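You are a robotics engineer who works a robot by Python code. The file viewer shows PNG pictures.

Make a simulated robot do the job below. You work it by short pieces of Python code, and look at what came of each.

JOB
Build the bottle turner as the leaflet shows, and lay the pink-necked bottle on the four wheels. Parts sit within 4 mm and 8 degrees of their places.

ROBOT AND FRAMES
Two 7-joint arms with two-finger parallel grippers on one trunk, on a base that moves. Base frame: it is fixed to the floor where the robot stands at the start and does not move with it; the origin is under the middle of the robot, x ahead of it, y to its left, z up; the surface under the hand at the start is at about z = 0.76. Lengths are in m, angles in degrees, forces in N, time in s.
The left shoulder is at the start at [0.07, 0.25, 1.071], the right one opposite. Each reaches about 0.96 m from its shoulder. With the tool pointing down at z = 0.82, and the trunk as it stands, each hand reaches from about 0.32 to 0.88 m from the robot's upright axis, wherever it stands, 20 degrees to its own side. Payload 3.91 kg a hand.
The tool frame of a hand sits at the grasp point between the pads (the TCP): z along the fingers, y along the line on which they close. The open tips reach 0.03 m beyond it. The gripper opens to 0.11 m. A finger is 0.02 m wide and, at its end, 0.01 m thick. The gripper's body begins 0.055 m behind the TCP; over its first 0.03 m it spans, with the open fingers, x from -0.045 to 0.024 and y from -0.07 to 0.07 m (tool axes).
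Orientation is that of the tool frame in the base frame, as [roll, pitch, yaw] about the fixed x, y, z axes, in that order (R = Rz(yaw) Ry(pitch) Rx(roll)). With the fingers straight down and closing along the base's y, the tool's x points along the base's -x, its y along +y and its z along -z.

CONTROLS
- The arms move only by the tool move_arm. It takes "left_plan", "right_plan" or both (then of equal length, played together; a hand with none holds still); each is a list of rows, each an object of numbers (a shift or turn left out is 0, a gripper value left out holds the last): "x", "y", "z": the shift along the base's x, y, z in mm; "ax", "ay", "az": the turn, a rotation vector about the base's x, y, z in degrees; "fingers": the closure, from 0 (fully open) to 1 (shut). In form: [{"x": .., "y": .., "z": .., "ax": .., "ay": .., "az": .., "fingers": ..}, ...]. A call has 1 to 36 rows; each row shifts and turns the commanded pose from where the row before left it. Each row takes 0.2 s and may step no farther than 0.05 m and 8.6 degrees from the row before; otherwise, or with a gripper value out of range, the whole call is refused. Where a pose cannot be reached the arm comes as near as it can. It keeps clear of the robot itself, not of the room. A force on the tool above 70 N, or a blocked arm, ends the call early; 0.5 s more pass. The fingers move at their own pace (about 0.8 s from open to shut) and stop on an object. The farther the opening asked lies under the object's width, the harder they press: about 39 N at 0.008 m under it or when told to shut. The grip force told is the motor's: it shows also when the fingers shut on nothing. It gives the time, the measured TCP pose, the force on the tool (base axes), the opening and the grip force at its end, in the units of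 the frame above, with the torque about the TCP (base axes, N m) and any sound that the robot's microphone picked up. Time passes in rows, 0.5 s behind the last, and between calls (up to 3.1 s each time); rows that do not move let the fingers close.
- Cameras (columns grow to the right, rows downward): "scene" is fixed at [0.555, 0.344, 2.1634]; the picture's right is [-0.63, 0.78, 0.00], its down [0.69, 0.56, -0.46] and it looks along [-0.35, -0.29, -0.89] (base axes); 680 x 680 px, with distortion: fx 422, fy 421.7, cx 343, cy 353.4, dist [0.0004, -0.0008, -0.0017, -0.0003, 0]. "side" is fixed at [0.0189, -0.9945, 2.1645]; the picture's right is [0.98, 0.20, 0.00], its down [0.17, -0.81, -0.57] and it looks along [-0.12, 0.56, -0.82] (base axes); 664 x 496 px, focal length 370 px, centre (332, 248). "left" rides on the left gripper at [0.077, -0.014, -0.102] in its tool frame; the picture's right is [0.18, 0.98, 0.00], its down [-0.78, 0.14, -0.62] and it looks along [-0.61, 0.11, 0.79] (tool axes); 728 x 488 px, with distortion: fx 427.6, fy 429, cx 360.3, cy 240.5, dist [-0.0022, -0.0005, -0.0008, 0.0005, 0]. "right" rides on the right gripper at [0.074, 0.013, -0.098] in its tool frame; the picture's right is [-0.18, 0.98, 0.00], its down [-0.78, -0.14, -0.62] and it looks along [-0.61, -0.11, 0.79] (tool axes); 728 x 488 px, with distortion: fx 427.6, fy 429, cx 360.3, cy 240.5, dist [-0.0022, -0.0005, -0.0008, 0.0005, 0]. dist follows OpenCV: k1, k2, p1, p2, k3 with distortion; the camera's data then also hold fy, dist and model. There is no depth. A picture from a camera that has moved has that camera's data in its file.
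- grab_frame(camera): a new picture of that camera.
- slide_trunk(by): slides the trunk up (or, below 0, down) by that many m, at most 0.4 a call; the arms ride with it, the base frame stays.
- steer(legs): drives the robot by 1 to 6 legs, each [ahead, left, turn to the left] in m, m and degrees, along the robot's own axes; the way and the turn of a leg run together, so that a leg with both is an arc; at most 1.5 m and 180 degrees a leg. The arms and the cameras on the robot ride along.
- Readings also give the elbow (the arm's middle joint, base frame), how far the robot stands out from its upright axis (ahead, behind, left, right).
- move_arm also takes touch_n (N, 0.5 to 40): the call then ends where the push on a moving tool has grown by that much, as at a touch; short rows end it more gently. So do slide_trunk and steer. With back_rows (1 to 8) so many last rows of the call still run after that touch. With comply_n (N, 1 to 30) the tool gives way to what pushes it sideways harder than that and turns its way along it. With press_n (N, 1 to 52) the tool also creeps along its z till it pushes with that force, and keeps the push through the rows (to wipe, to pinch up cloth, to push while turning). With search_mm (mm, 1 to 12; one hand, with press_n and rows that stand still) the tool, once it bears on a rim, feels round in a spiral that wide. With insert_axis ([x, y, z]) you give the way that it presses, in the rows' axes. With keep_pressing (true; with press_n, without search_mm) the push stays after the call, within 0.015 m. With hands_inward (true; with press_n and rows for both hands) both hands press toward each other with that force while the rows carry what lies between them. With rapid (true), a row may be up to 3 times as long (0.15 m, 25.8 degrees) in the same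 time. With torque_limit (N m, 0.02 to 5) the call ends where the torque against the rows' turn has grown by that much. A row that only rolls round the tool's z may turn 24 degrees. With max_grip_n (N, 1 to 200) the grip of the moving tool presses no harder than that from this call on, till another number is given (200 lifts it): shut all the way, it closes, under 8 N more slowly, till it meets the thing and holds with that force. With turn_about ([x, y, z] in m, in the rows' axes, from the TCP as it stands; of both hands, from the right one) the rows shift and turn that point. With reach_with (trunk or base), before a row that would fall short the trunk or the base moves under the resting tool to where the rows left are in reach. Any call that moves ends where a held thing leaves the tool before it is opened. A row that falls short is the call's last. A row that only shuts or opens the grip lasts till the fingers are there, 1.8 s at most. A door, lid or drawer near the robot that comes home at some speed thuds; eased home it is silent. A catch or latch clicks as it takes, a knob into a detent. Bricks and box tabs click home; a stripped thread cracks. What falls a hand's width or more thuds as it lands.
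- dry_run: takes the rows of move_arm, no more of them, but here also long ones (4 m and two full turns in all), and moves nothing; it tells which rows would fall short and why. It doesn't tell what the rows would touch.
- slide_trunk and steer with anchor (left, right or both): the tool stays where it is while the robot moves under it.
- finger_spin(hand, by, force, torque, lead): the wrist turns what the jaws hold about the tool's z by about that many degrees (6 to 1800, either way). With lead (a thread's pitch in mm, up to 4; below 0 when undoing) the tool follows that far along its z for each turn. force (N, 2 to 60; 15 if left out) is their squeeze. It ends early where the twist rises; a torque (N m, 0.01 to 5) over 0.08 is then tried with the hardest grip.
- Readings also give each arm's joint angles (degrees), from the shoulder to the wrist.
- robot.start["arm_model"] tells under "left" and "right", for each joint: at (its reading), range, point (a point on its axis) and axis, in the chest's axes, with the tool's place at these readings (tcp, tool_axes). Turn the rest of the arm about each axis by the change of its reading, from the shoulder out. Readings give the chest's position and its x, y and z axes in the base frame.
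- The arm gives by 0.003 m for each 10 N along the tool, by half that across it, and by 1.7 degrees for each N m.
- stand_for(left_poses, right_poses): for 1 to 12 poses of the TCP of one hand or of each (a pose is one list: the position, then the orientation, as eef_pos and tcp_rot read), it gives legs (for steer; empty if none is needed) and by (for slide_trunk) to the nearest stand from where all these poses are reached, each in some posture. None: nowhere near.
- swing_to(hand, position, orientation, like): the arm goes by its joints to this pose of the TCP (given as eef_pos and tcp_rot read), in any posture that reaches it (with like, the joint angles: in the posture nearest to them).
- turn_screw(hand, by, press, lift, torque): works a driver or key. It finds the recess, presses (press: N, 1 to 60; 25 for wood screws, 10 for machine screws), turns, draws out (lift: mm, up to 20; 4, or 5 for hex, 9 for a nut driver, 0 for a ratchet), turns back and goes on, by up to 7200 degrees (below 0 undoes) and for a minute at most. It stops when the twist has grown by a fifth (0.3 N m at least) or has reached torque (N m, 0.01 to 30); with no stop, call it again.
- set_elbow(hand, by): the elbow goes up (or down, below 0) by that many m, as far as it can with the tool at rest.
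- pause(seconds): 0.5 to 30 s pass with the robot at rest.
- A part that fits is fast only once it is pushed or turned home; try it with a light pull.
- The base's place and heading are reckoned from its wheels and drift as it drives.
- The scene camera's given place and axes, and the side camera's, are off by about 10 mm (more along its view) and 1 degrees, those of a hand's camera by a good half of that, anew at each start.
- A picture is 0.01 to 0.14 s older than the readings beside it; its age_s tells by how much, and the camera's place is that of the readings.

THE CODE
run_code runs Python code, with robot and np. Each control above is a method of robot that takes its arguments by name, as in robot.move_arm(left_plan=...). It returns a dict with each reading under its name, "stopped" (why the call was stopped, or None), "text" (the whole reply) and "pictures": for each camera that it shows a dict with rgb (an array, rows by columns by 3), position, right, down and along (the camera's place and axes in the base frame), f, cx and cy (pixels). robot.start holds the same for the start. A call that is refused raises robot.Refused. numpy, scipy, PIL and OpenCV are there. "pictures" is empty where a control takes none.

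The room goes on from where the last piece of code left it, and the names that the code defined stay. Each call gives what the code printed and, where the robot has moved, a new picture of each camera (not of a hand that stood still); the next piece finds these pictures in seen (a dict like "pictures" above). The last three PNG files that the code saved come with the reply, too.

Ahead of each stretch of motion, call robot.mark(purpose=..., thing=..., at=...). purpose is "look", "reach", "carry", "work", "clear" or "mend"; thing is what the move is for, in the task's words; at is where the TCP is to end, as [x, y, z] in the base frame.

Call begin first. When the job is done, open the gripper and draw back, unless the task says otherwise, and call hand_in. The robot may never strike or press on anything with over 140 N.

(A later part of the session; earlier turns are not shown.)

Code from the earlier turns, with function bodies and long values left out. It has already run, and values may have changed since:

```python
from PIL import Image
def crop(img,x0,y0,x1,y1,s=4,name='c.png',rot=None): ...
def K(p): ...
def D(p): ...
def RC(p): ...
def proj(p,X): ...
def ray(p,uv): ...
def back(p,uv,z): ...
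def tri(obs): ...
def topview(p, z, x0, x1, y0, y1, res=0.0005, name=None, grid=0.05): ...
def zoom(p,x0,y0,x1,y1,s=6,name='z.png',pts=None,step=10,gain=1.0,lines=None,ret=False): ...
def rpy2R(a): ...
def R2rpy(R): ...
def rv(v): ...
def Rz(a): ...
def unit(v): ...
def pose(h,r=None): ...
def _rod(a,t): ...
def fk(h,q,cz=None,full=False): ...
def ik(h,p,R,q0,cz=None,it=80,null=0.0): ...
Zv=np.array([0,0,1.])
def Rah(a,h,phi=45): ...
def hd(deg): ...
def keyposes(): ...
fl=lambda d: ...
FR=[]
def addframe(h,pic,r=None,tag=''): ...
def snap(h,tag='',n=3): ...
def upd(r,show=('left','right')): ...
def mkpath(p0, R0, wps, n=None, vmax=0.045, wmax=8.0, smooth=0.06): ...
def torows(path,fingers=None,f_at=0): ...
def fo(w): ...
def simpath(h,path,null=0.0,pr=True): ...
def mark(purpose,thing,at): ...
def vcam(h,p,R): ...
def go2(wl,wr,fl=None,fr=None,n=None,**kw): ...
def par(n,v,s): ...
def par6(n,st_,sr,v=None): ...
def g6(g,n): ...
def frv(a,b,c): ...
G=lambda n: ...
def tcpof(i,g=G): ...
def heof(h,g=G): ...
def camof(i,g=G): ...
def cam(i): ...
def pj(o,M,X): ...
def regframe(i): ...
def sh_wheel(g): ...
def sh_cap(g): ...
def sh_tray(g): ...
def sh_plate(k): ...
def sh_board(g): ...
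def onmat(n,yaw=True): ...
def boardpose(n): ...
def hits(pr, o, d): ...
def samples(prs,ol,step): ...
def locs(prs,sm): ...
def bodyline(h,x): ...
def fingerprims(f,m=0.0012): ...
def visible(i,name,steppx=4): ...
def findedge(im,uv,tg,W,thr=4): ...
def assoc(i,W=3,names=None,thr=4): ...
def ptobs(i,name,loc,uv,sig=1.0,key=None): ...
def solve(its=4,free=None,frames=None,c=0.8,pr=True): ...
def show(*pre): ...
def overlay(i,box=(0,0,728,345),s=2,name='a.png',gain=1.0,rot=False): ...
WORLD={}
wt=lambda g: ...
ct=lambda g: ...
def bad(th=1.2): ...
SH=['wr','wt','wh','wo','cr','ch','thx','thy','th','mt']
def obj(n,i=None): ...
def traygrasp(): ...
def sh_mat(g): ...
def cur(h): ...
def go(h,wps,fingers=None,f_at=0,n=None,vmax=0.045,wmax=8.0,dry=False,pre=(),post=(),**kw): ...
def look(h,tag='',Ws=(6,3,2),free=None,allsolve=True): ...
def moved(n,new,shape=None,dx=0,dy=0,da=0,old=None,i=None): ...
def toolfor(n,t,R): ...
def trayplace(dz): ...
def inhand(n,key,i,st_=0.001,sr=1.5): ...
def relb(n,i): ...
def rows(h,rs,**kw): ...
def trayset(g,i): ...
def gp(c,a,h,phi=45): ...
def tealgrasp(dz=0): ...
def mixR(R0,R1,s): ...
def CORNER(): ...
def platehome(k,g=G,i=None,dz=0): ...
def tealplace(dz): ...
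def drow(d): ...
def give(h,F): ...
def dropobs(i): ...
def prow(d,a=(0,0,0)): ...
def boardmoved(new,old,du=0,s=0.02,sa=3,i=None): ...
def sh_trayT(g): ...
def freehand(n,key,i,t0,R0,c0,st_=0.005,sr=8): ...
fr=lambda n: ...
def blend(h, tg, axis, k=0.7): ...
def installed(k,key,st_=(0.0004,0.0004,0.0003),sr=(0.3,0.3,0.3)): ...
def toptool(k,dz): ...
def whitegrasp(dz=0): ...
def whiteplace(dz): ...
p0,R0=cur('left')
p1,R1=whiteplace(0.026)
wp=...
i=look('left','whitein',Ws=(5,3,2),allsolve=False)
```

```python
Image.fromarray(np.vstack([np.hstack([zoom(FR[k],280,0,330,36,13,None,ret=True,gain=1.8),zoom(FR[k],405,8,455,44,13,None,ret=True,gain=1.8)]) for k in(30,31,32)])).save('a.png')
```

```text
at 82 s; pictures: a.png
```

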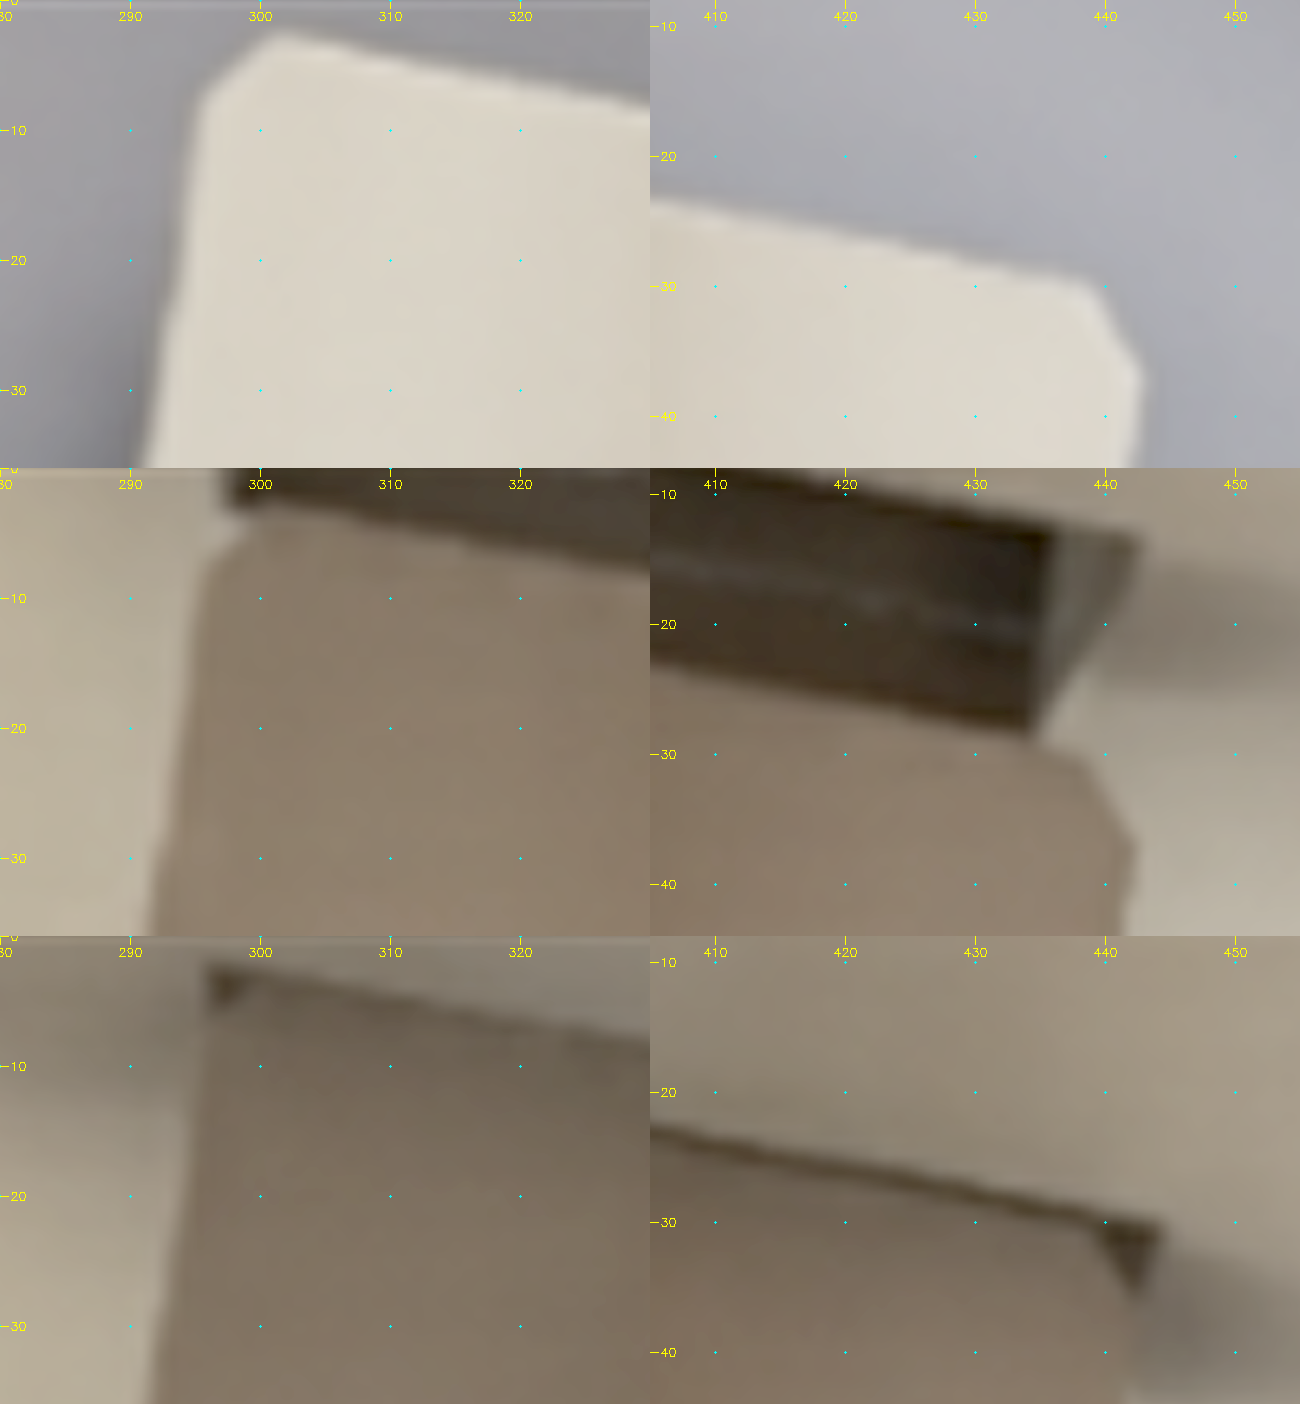

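```python
u=obj('board')[1][:,0].copy(); v=-obj('board')[1][:,1].copy()
r=rows('left',[prow(-0.45*u+0.3*v+[0,0,0.1]),prow(-0.3*u+0.15*v+[0,0,-0.3]),prow(-0.15*u+[0,0,-0.4]),prow([0,0,-0.8]),prow(0.2*u+[0,0,-1.5]),{'z':-2.5},{'z':-3}],touch_n=4.5)
i=look('left','whitein2',Ws=(5,3,2),allsolve=False); overlay(i,(130,0,600,300),2.9,gain=1.3); print(relb('white',i)); dropobs(i)
```

```text
t 84.1 stopped None chest [0.0032, 0.0001, 1.2508] {"left joints allow a turn about the tool's z of": [100.0, -250.0]}
  left [0.4289, 0.2646, 0.863] [179.7, 50.2, 103.0] F [0.1, -0.7, -0.2] T [-0.02, -0.03, 0.03] op 0.0954 gf 36.3 q [29.1, 73.6, -64.8, 115.5, 110.8, -31.8, -68.6] el [0.144, 0.6291, 1.1397]
frame 33 left whitein2
n 406 median|r| 0.318
tcp est [0.4294 0.265  0.8639] [179.4954  50.0689 102.8342]
f33_0=0.0005(0.0002)  f33_1=0.0000(0.0003)  f33_2=0.0007(0.0002)  f33_3=0.0304(0.0590)  f33_4=-0.0156(0.0489)  f33_5=-0.0175(0.0402)
(array([-137.01,    0.12,   10.49]), array([[ 0.    , -0.0022,  1.    ],
       [-0.0053,  1.    ,  0.0022],
       [-1.    , -0.0053, -0.    ]]))
at 84 s; pictures: scene, left, side, a.png
```

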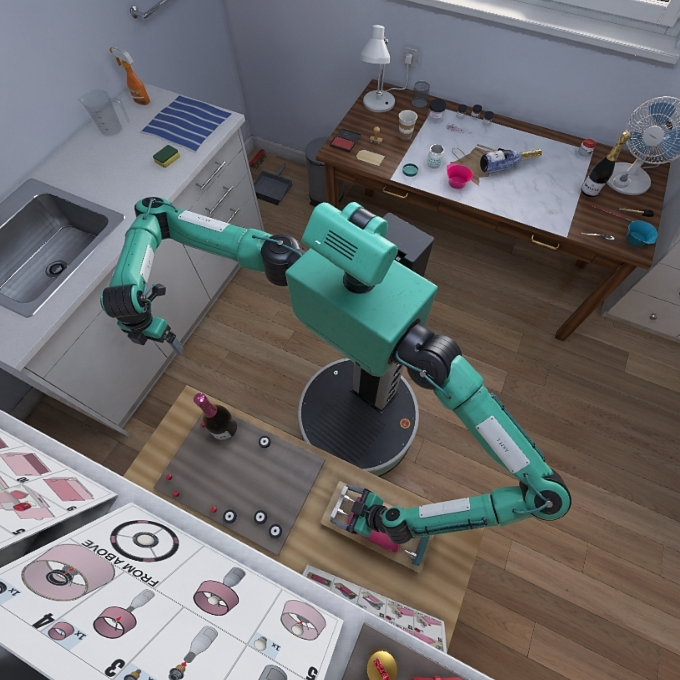

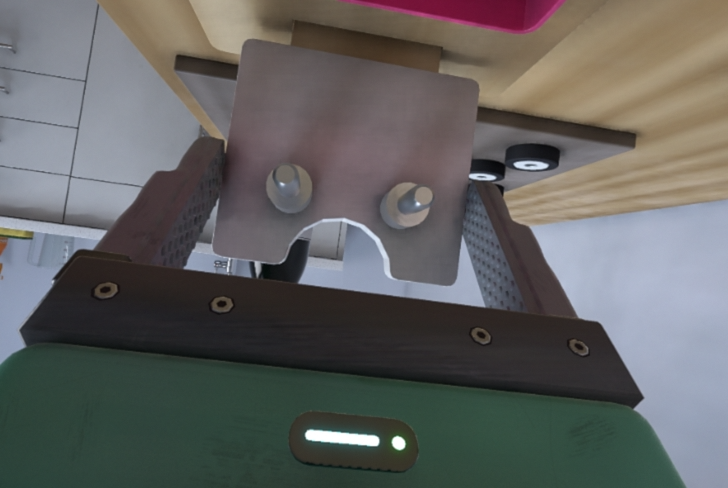

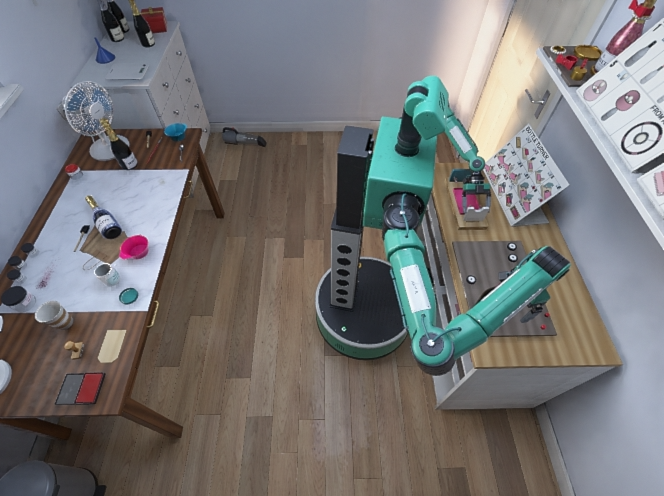

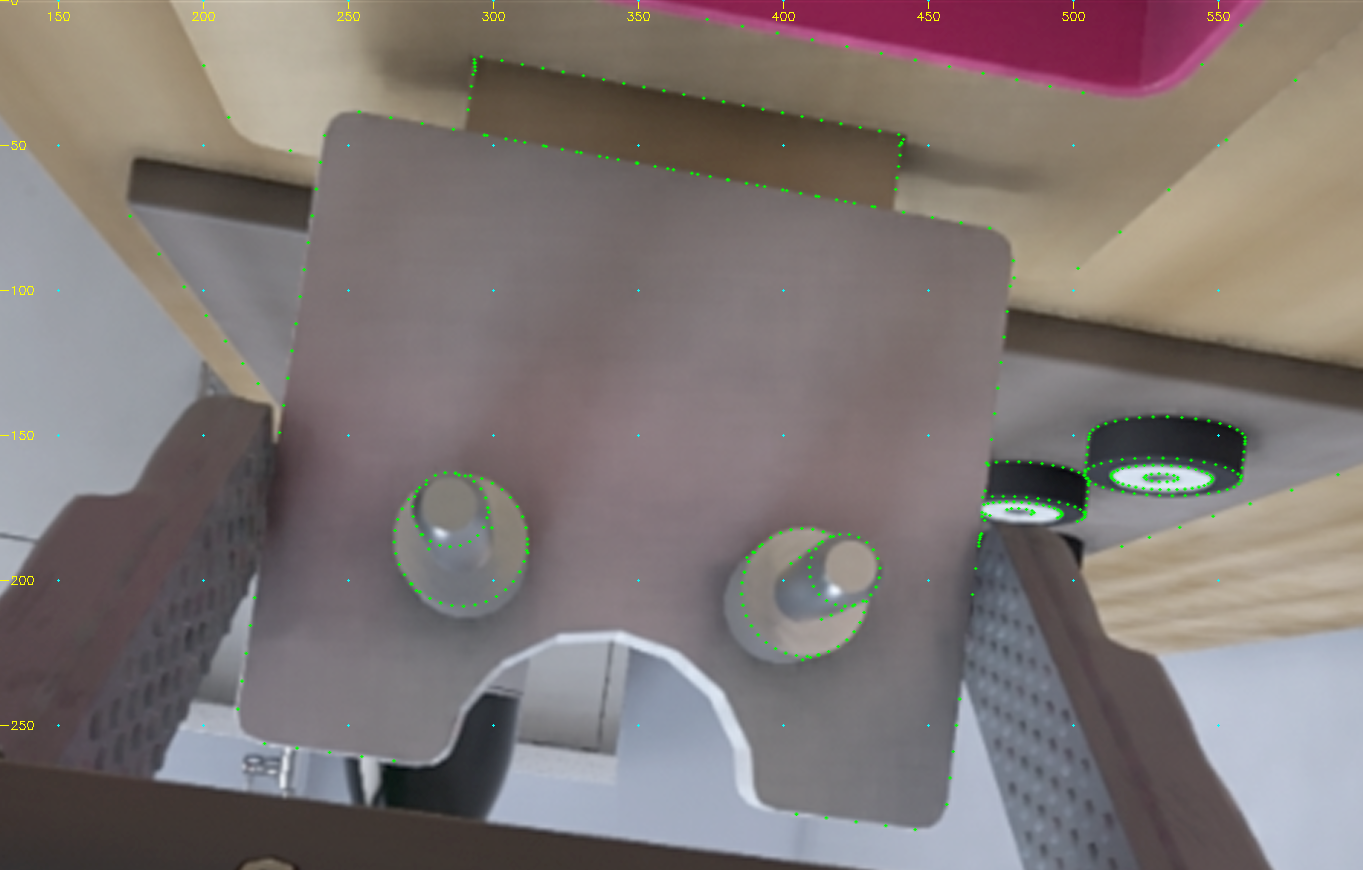

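```python
mark('work','white plate',whiteplace(0)[0])
d=np.array([0,0,-7.5])-2.2*u; a=0.7*v
r=rows('left',[{'z':-5.25}]*2+[prow(d/3,a/3)]*3+[{},{},{}])
i=snap('left','whitepress'); regframe(i)
r=rows('left',[prow(-d/3,-a/3)]*3+[{'z':1.4},{},{},{}])
j=snap('left','whitepull'); regframe(j)
Image.fromarray(np.vstack([zoom(FR[k],230,0,500,110,5,None,step=20,ret=True,gain=1.5) for k in(i,j)])).save('a.png')
```

```text
t 85.8 stopped None chest [0.0007, 0.0011, 1.2504] {'left_mean force': [-4.47, 4.27, 23.51], 'right_mean force': [0.35, -0.19, 0.09], "left joints allow a turn about the tool's z of": [100.0, -280.0]}
  left [0.4318, 0.2639, 0.8543] [-180.0, 50.5, 103.3] F [-4.1, 3.8, 23.1] T [-0.47, 0.06, -0.05] op 0.0954 gf 36.8 q [28.2, 72.4, -64.5, 113.8, 111.5, -32.1, -70.0] el [0.1443, 0.6274, 1.1344]
frame 34 left whitepress
t 87.3 stopped None chest [0.0026, 0.0005, 1.2501] {'left_mean force': [-0.37, -1.86, -0.71], 'right_mean force': [-0.15, 0.19, 0.06], "left joints allow a turn about the tool's z of": [100.0, -280.0]}
  left [0.4322, 0.264, 0.8545] [-179.8, 50.2, 103.6] F [0.0, -2.7, -0.6] T [-0.11, -0.01, 0.04] op 0.0954 gf 36.8 q [28.1, 72.6, -64.5, 114.2, 111.3, -31.9, -69.7] el [0.1399, 0.6238, 1.1348]
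frame 35 left whitepull
at 87 s; pictures: scene, left, side, a.png
```

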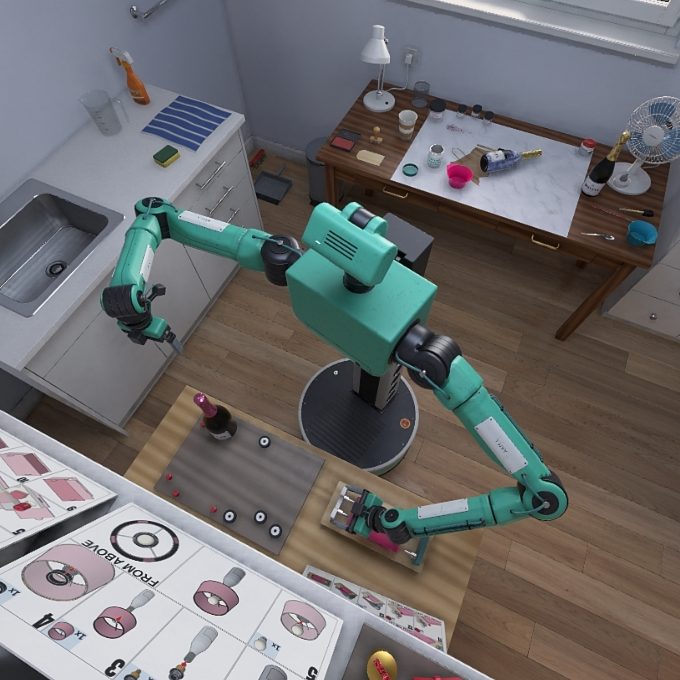

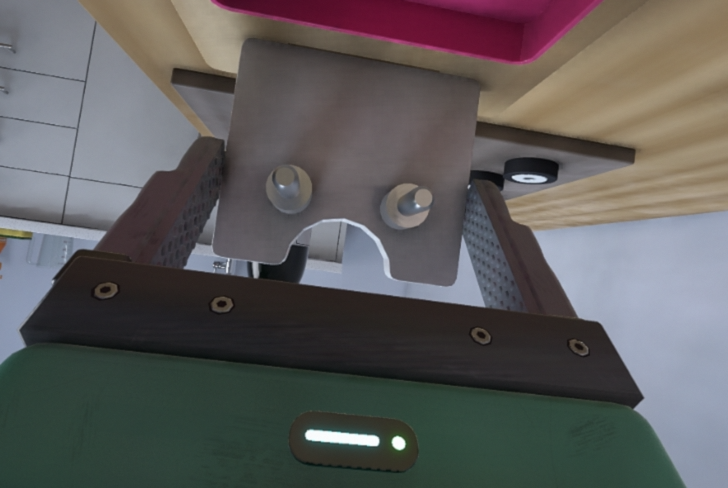

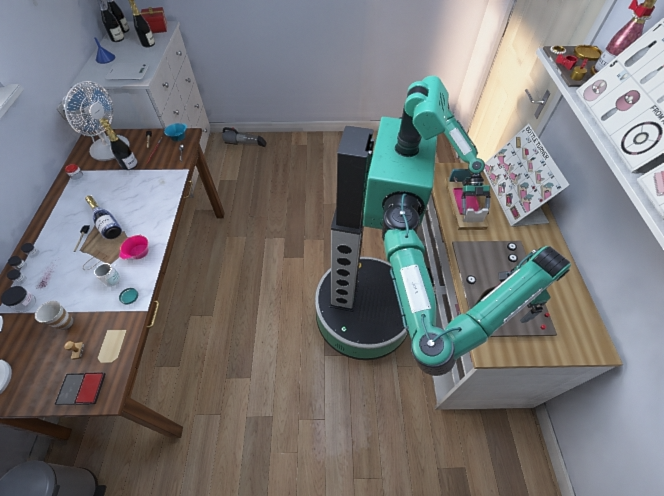

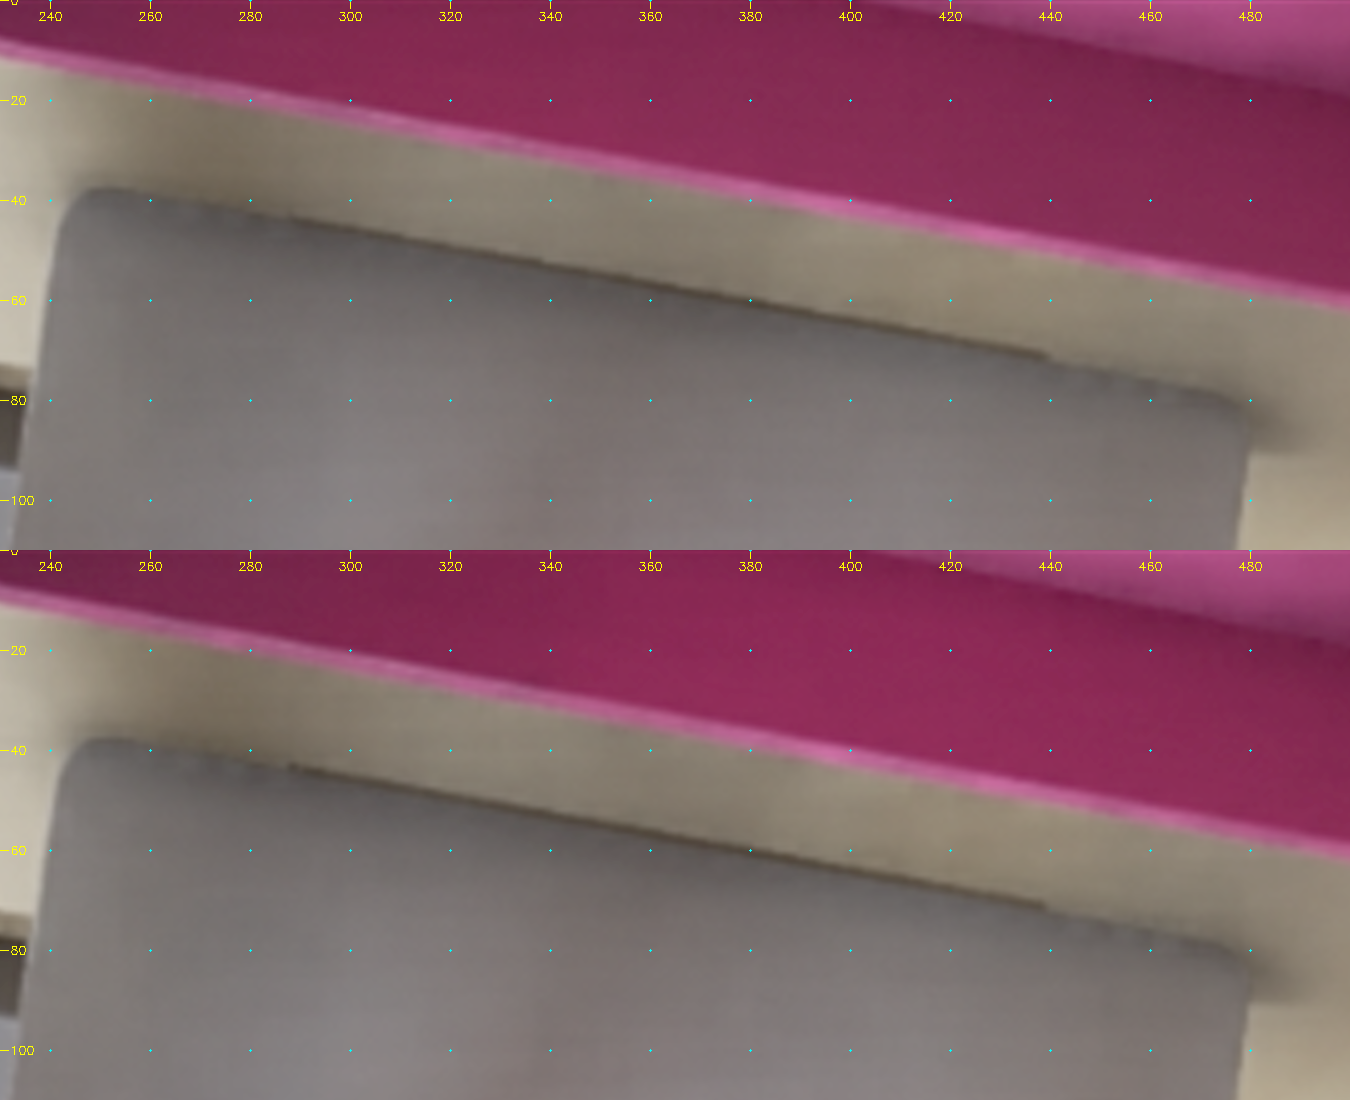

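```python
r=rows('left',[prow([0,0,1.3]-0.3*u),{},{},{}])
j=snap('left','whitepull2'); regframe(j)
zoom(FR[j],230,0,500,110,5,'a.png',step=20,gain=1.5)
```

```text
t 88.6 stopped None chest [0.0025, 0.0006, 1.2501] {'left_mean force': [-0.11, -1.1, -1.23], 'right_mean force': [-0.36, 0.08, 0.01], "left joints allow a turn about the tool's z of": [100.0, -250.0]}
  left [0.4299, 0.2637, 0.8546] [-179.8, 50.2, 103.5] F [-0.9, -0.6, -1.1] T [-0.11, -0.01, 0.01] op 0.0954 gf 37.1 q [28.3, 72.7, -64.5, 114.3, 111.1, -32.0, -69.3] el [0.1436, 0.6266, 1.1338]
frame 36 left whitepull2
at 89 s; pictures: scene, side, a.png
```

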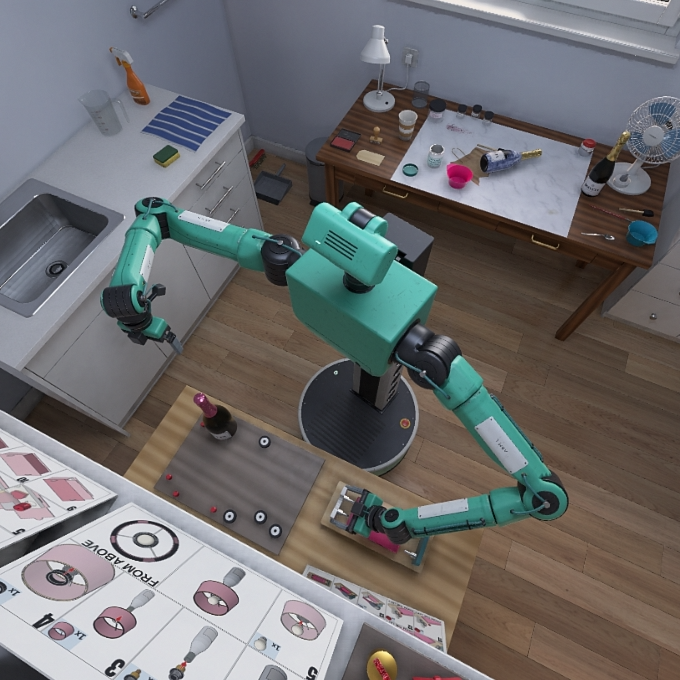

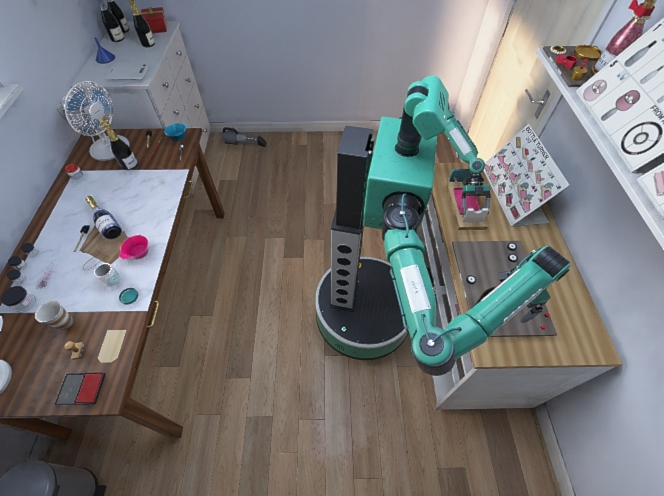

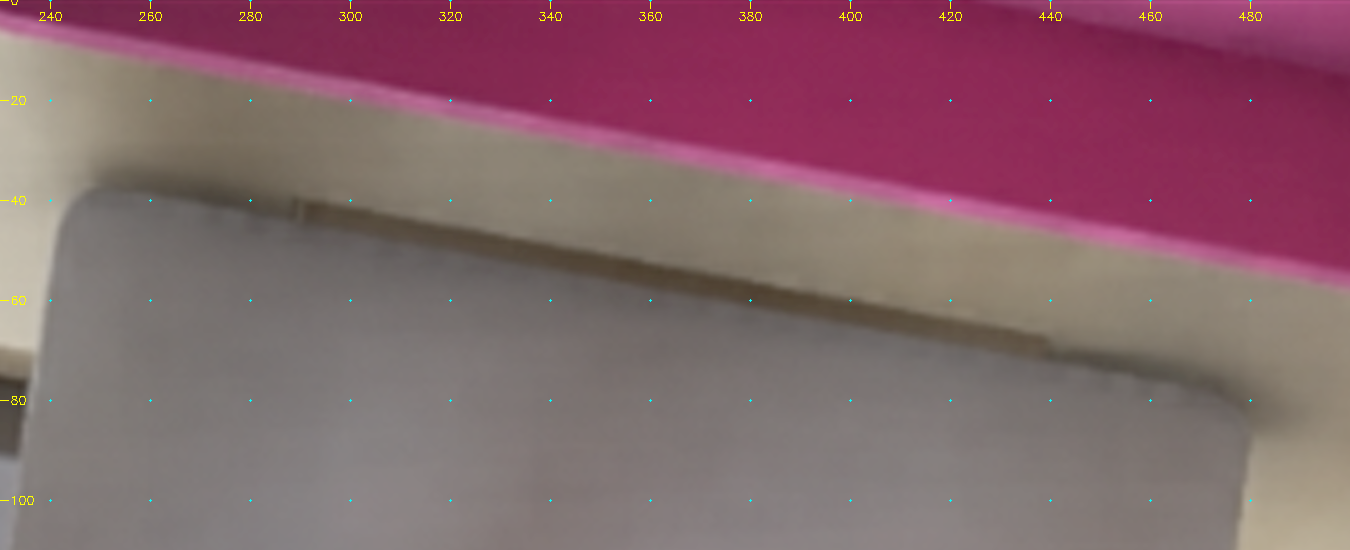

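```python
r=rows('left',[{'z':-2.2},prow([0,0,-2.5]-0.6*u),{},prow([0,0,2.5]+0.6*u),{'fingers':0.0}])
WORLD['white']=(WORLD['white'][0],installed('W','iW',(0.0002,0.0003,0.0004),(0.3,1.2,0.1)))
boardmoved('B3','B2',0,0.001,0.25)
i=look('left','whiterel',Ws=(5,3,2),free=('iW','B3')); overlay(i,gain=1.3); show('iW','B3'); print(relb('white',i))
Lf=[tri([(cam(0),(303.5,150.5)),(cam(2),(319,88.5)),(cam(12),(42,120.5))]),tri([(cam(2),(661,37)),(cam(15),(145,109))]),tri([(cam(0),(637.5,311)),(cam(2),(551.5,187))])]
print(Lf)
src2=r'''
def sdbox(X,c,R,hh):
    q=np.abs((X-c)@R)-hh; return np.linalg.norm(np.maximum(q,0),axis=1)+np.minimum(q.max(1),0)
def sdprim(X,pr,t,R):
    k,cx,cy,hx,hy,z0,z1=pr[:7]; Y=(X-t)@R-[cx,cy,(z0+z1)/2]
    q=np.abs(Y)-[hx,hy,(z1-z0)/2] if k=='B' else np.c_[np.hypot(Y[:,0],Y[:,1])-hx,np.abs(Y[:,2])-(z1-z0)/2]
    return np.linalg.norm(np.maximum(q,0),axis=1)+np.minimum(q.max(1),0)
def boxpts(x,y,z,s):
    g=[np.linspace(a,b,max(2,int(abs(b-a)/s)+1)) for a,b in(x,y,z)]; M=np.stack(np.meshgrid(*g,indexing='ij'),-1)
    m=np.ones(M.shape[:3],bool); m[1:-1,1:-1,1:-1]=False; return M[m]
def handpts(h,op):
    o={}; fz=G('fz')+0.0012
    o['finger']=(np.vstack([boxpts((-.01,.01),(s*op/2,s*(op/2+.0105)),(0.008,fz),.003) for s in(-1,1)]+[boxpts((-.0115,.0115),(s*op/2,s*(op/2+.015)),(-.055,0.008),.005) for s in(-1,1)]),0)
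    o['body']=(np.vstack([boxpts((-.045,.024),(-.072,.072),(-.085,-.055),.009),boxpts((-.045,.03),(-.072,.072),(-.125,-.085),.012)]),0)
    t,Rc=heof(h); c=t-0.012*Rc[2]
    o['camera']=(c[None],0.022); o['stalk']=(np.linspace(c,[0.02,0,-0.13],5),0.01)
    o['wrist']=(np.linspace([0,0,-0.13],[0,0,-0.19],4),0.048)
    return o
def envd(X,skip=()):
    o={}; i=len(FR)-1
    tt=(X-TBc)@TBR; o['table']=sdbox(X,TBc,TBR,TBh); o['wall']=TBh[0]-tt[:,0]
    o['leaflet']=sdbox(X,LFc,LFR,LFh); o['shelf']=sdbox(X,TBc+TBR@[0.14,0,1.15],TBR,np.array([0.14,0.9,0.1]))
    for n,(shp,pl) in WORLD.items():
        if n in skip: continue
        if n not in ENVC: ENVC[n]=(pl(G,i),[p for p in shp(G) if p[0] in'BC'])
        (t,R),prs=ENVC[n]; o[n]=np.min([sdprim(X,pr,t,R) for pr in prs],0)
    return o
ENVC={}
def clearance(h,path,op,skip=(),qs=None,lim=0.025,sub=2,extra=None,cz=None):
    ENVC.clear(); hp=handpts(h,op); best={}
    if extra: hp.update(extra)
    if qs is None: qs=simpath(h,path,pr=False)
    for k in np.arange(0,len(path)-1+1e-9,1/sub):
        a=int(k); b=min(a+1,len(path)-1); s=k-a; p=path[a][0]*(1-s)+path[b][0]*s; R=mixR(path[a][1],path[b][1],s)
        parts={n:(X@R.T+p,r) for n,(X,r) in hp.items()}
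        if s==0 and qs is not False:
            pts=fk(h,qs[a],cz,True)[2]; parts['forearm']=(np.linspace(pts[3],pts[5],14),0.047); parts['upper']=(np.linspace(pts[1],pts[3],10),0.062)
        X=np.vstack([x for x,r in parts.values()]); rr=np.concatenate([np.full(len(x),r) for x,r in parts.values()]); lab=np.concatenate([[n]*len(x) for n,(x,r) in parts.items()])
        for e,d in envd(X,skip).items():
            d=d-rr
            for n in set(lab[d<lim]):
                m=d[lab==n].min()
                if m<best.get((n,e),(9,))[0]: best[(str(n),e)]=(m,k)
    print('clearance:',', '.join('%s/%s %.0f@%.1f'%(n,e,d*1000,k) for (n,e),(d,k) in sorted(best.items(),key=lambda x:x[1])))
    return best
def check(h,wps,op,skip=(),extra=None,dry=True,**kw):
    path=mkpath(*cur(h),wps,**kw); rs=torows(path)
    mx=max(np.linalg.norm([w['x'],w['y'],w['z']]) for w in rs),max(np.linalg.norm([w['ax'],w['ay'],w['az']]) for w in rs)
    print(len(rs),'rows, max step',np.round(mx,1),robot.dry_run(**{h+'_plan':rs})['text'] if dry and len(rs)<=36 else '')
    return clearance(h,path,op,skip,simpath(h,path),extra=extra)
'''
exec(src2)
a_,b_,c_=[x[0] for x in Lf]; e1=unit(b_-a_); e2=unit((c_-a_)-e1*(e1@(c_-a_))); e3=np.cross(e1,e2)
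LFR=np.c_[e1,e2,e3]; LFh=np.array([np.linalg.norm(b_-a_)/2,0.15,0.02]); LFc=(a_+b_)/2+0.15*e2+0.02*e3*np.sign(e3[0]); print(LFR,LFh,LFc)
TBR=Rz(G('matyaw')); e=back(cam(12),(552,80),G('zm')-0.006); print('table edge',e,e@TBR)
TBh=np.array([0.245,0.55,0.383]); TBc=TBR@np.array([(e@TBR)[0]+0.245,0.05,0])+[0,0,G('zm')-0.006-0.383]
show('w','c')
```

```text
t 90.2 stopped None chest [0.0025, 0.0007, 1.2501] {"left joints allow a turn about the tool's z of": [100.0, -280.0]}
  left [0.4317, 0.2653, 0.8527] [-179.6, 50.1, 103.7] F [-0.6, 0.8, 0.3] T [-0.03, 0.03, -0.02] op 0.1102 gf 0.1 q [28.1, 72.6, -64.4, 114.0, 111.2, -32.2, -69.5] el [0.1415, 0.6274, 1.1364]
frame 37 left whiterel
n 460 median|r| 0.337
n 6703 median|r| 0.172
n 6698 median|r| 0.171
tcp est [0.4305 0.2653 0.8528] [-179.6608   50.0349  103.5199]
f37_0=-0.0002(0.0005)  f37_1=0.0002(0.0006)  f37_2=0.0001(0.0004)  f37_3=-0.0110(0.0670)  f37_4=-0.0176(0.0667)  f37_5=-0.0447(0.0742)
iW0=0.0001(0.0001)  iW1=-0.0002(0.0002)  iW2=0.0003(0.0003)  iW3=-0.0189(0.1618)  iW4=-0.7865(0.1398)  iW5=-0.0031(0.0715)
B3x=0.4052(0.0005)  B3y=0.3690(0.0005)  B3yaw=103.3195(0.1430)
(array([-136.78,   -0.2 ,   -0.15]), array([[ 0.0137, -0.0003,  0.9999],
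       [-0.0001,  1.    ,  0.0003],
       [-0.9999, -0.0001,  0.0137]]))
[(array([0.6236, 0.2678, 0.7662]), [array([-0.2, -0.5]), array([-0.1,  0.4]), array([0.1, 0.5])]), (array([0.4925, 0.6641, 0.7679]), [array([-0.5,  0.6]), array([1.1, 0.4])]), (array([0.6296, 0.5298, 0.927 ]), [array([-0.4,  0.2]), array([ 0.2, -0.2])])]
[[-0.3141  0.4592  0.8309]
 [ 0.9494  0.1483  0.2769]
 [ 0.0039  0.8759 -0.4825]] [0.2087 0.15   0.02  ] [0.6436 0.4937 0.8888]
table edge [0.3127 0.1664 0.7675] [0.3424 0.0908 0.7675]
wr=0.0198(0.0000)  wt=0.0109(0.0001)  wh=0.0129(0.0000)  wo=0.0043(0.0001)  w1x=0.6141(0.0003)  w1y=0.1322(0.0003)  w2x=0.6136(0.0003)  w2y=0.0688(0.0003)  w3x=0.6715(0.0004)  w3y=-0.0071(0.0003)  w4x=0.4322(0.0003)  w4y=-0.0847(0.0004)  whitex=0.5286(0.0003)  whitey=-0.0793(0.0003)  whiteyaw=-138.4117(0.0823)  white2x=0.5300(0.0003)  white2y=-0.0843(0.0003)  white2yaw=-145.5528(0.1114)  white3x=0.5314(0.0010)  white3y=-0.0839(0.0009)  white3yaw=-145.5141(0.1371)
cr=0.0079(0.0000)  ch=0.0121(0.0001)  c1x=0.6893(0.0004)  c1y=-0.0604(0.0004)  c2x=0.7307(0.0004)  c2y=-0.1879(0.0004)  c3x=0.7098(0.0005)  c3y=-0.2454(0.0005)  c4x=0.5192(0.0004)  c4y=-0.2893(0.0005)
at 90 s; pictures: scene, left, side, a.png
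```

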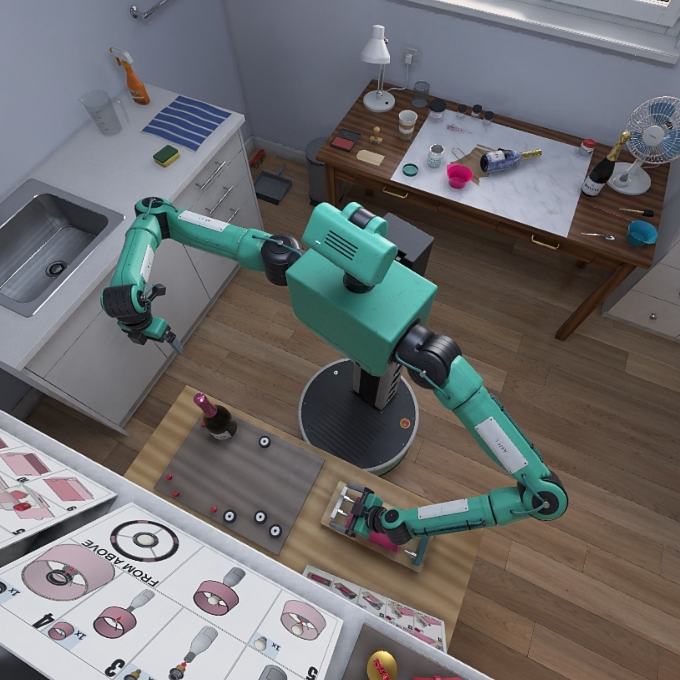

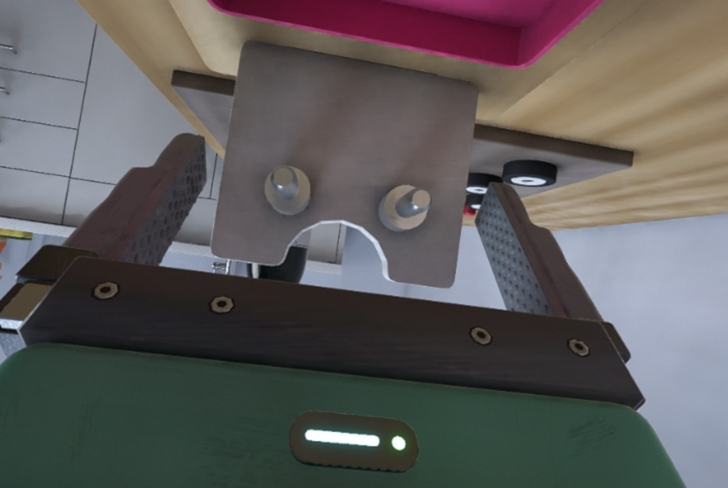

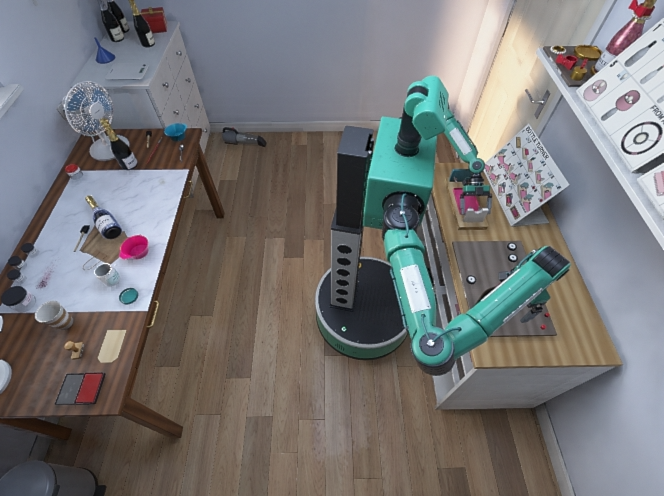

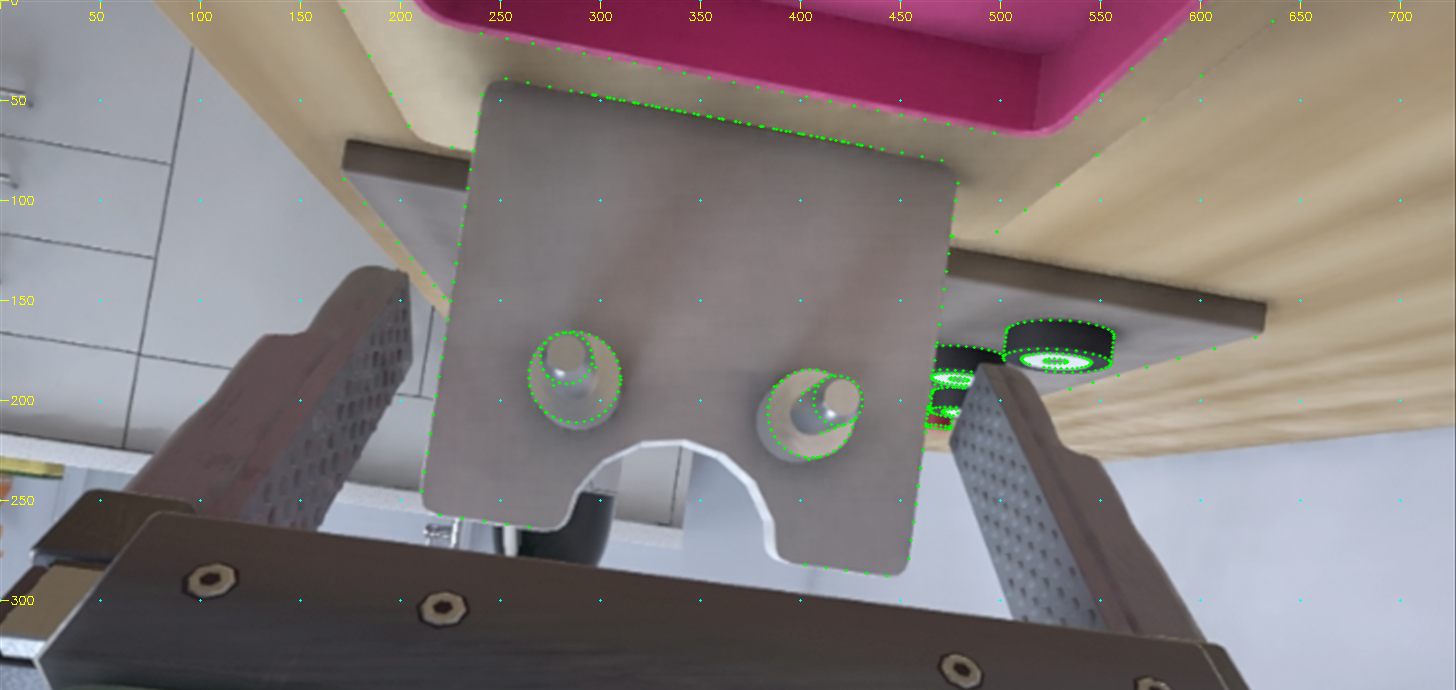

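```python
def partgrasp(n,H,phi,dz=0):
    t,R=obj(n); return gp(t+[0,0,0.0006+dz],-Zv,hd(H),phi)
def rollmix(R0,R1,s,sign):
    # swing of the tool's z plus a roll about it in the given sense
    z0,z1=R0[:,2],R1[:,2]; ax=np.cross(z0,z1); an=np.degrees(np.arctan2(np.linalg.norm(ax),z0@z1)); ax=unit(ax) if an>1e-3 else np.zeros(3)
    M=(rv(ax*an)@R0).T@R1; ro=np.degrees(np.arctan2(M[1,0],M[0,0]))
    if sign*ro<0: ro+=sign*360
    return rv(ax*an*s)@R0@Rz(ro*s)
def axle(k,s,g=G,i=None):
    # collar face centre, direction into the plate; s=+1 near (board +y), -1 far
    n='teal' if k=='T' else 'white'; i=len(FR)-1 if i is None else i
    t,R=FR[i]['objs'][n][1](g,i); sy=-s if k=='T' else s
    return t+R@[-g(k+'a'),sy*g(k+'s'),g('pt')+g(k+'k')],-R[:,2]
par('botx',.487,.02); par('boty',-.224,.02)
p0,R0=cur('left'); p1,R1=partgrasp('w2',-88,55,0.05)
wp=[(p0+0.015*u+[0,0,0.04],R0,1.5),(p0+0.01*u+[0,0,0.09],rollmix(R0,R1,0.04,-1)),(np.array([0.47,0.21,0.985]),rollmix(R0,R1,0.35,-1)),(np.array([0.55,0.13,0.95]),rollmix(R0,R1,0.7,-1)),(p1+[-0.005,0.003,0.02],rollmix(R0,R1,0.98,-1)),(p1,R1,2.5)]
check('left',wp,0.11)
clearance('left',[partgrasp('w2',-88,55,0.05),partgrasp('w2',-88,55)],0.054,qs=False)
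c,a=axle('T',1); print('teal near'); clearance('left',[gp(c-0.03*a+[0,0,0.05],a,-Zv,55),gp(c-0.03*a,a,-Zv,55),gp(c,a,-Zv,55)],0.04,qs=False);
```

```text
26 rows, max step [41.3  7.8] every row is in reach
0 [0.431 0.265 0.853] [ 28.  72. -64. 113. 111. -33. -70.] 0.0 [0.14 0.63 1.13]
4 [0.433 0.268 0.947] [ 35.  79. -61. 121. 113. -38. -49.] 0.0 [0.13 0.64 1.18]
8 [0.457 0.23  0.972] [ 43.  73. -63. 121. 109. -42.  -8.] 0.0 [0.17 0.63 1.16]
12 [0.489 0.191 0.977] [ 49.  65. -66. 117. 106. -45.  28.] 0.0 [0.21 0.6  1.13]
16 [0.53  0.15  0.959] [ 53.  56. -70. 109. 106. -45.  59.] 0.0 [0.26 0.57 1.11]
20 [0.57  0.116 0.923] [ 54.  47. -74.  98. 109. -45.  85.] 0.0 [0.3  0.53 1.09]
24 [0.607 0.091 0.871] [ 54.  39. -76.  84. 115. -45. 105.] 0.0 [0.33 0.49 1.07]
26 [0.613 0.087 0.849] [ 53.  37. -76.  81. 117. -45. 106.] 0.0001 [0.34 0.48 1.06]
clearance: finger/white 7@0.0
clearance: finger/mat 1@1.0, finger/table 7@1.0, finger/w2 7@1.0, body/w1 11@1.0, body/mat 20@1.0, finger/w1 21@1.0
teal near
clearance: finger/tray 10@1.0, finger/teal 12@2.0, camera/white 21@1.0, finger/board 21@1.0
at 90 s; pictures: scene, side
```

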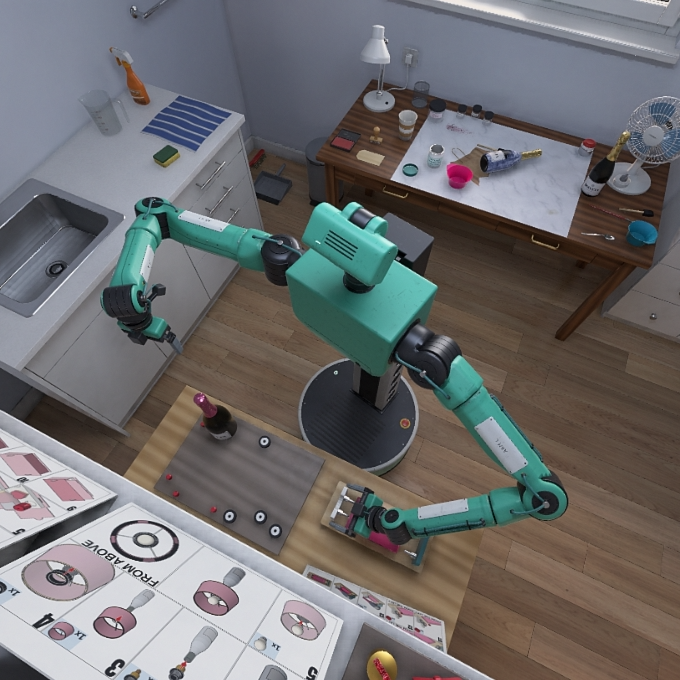

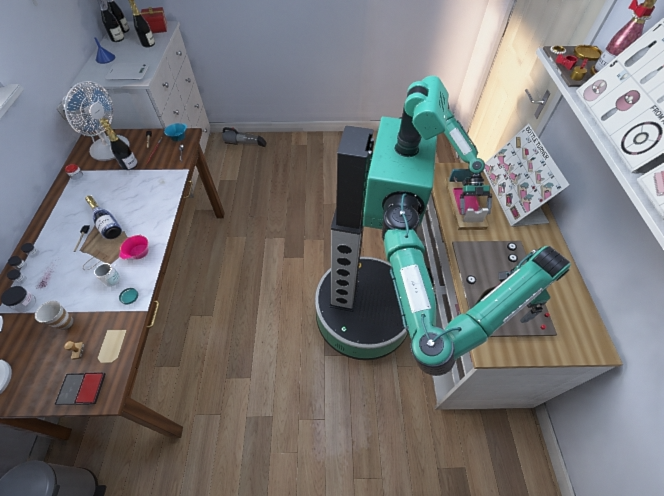

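```python
mark('reach','wheel 1',partgrasp('w2',-88,55)[0])
go('left',wp,fingers=fo(0.056),f_at=10,post=[{}])
i=look('left','prew2',Ws=(8,5,3,2)); overlay(i); show(SH)
```

```text
t 95.8 stopped None chest [0.0041, -0.0007, 1.2495] {"left joints allow a turn about the tool's z of": [280.0, -90.0]}
  left [0.6127, 0.0856, 0.848] [-179.6, -54.9, -88.7] F [-1.0, 0.4, 0.2] T [-0.03, -0.03, 0.01] op 0.0555 gf 0.2 q [53.2, 37.5, -76.9, 81.8, 116.3, -44.6, 106.7] el [0.3346, 0.4789, 1.0565]
  off target mm [-0.3 -1.2 -1. ] deg [ 0.11 -0.23 -0.37]
frame 38 left prew2
n 348 median|r| 0.309
n 7046 median|r| 0.177
n 7045 median|r| 0.177
tcp est [0.6126 0.0854 0.8491] [-179.695   -54.9418  -88.5798]
f38_0=-0.0005(0.0003)  f38_1=-0.0003(0.0004)  f38_2=0.0008(0.0004)  f38_3=0.0334(0.0911)  f38_4=0.0841(0.0596)  f38_5=0.0128(0.0531)
wr=0.0198(0.0000)  wt=0.0109(0.0001)  wh=0.0129(0.0000)  wo=0.0043(0.0000)  cr=0.0079(0.0000)  ch=0.0121(0.0001)  mt=0.0065(0.0009)  thx=0.0849(0.0002)  thy=0.0499(0.0001)  th=0.0143(0.0002)
at 96 s; pictures: scene, left, side, a.png
```

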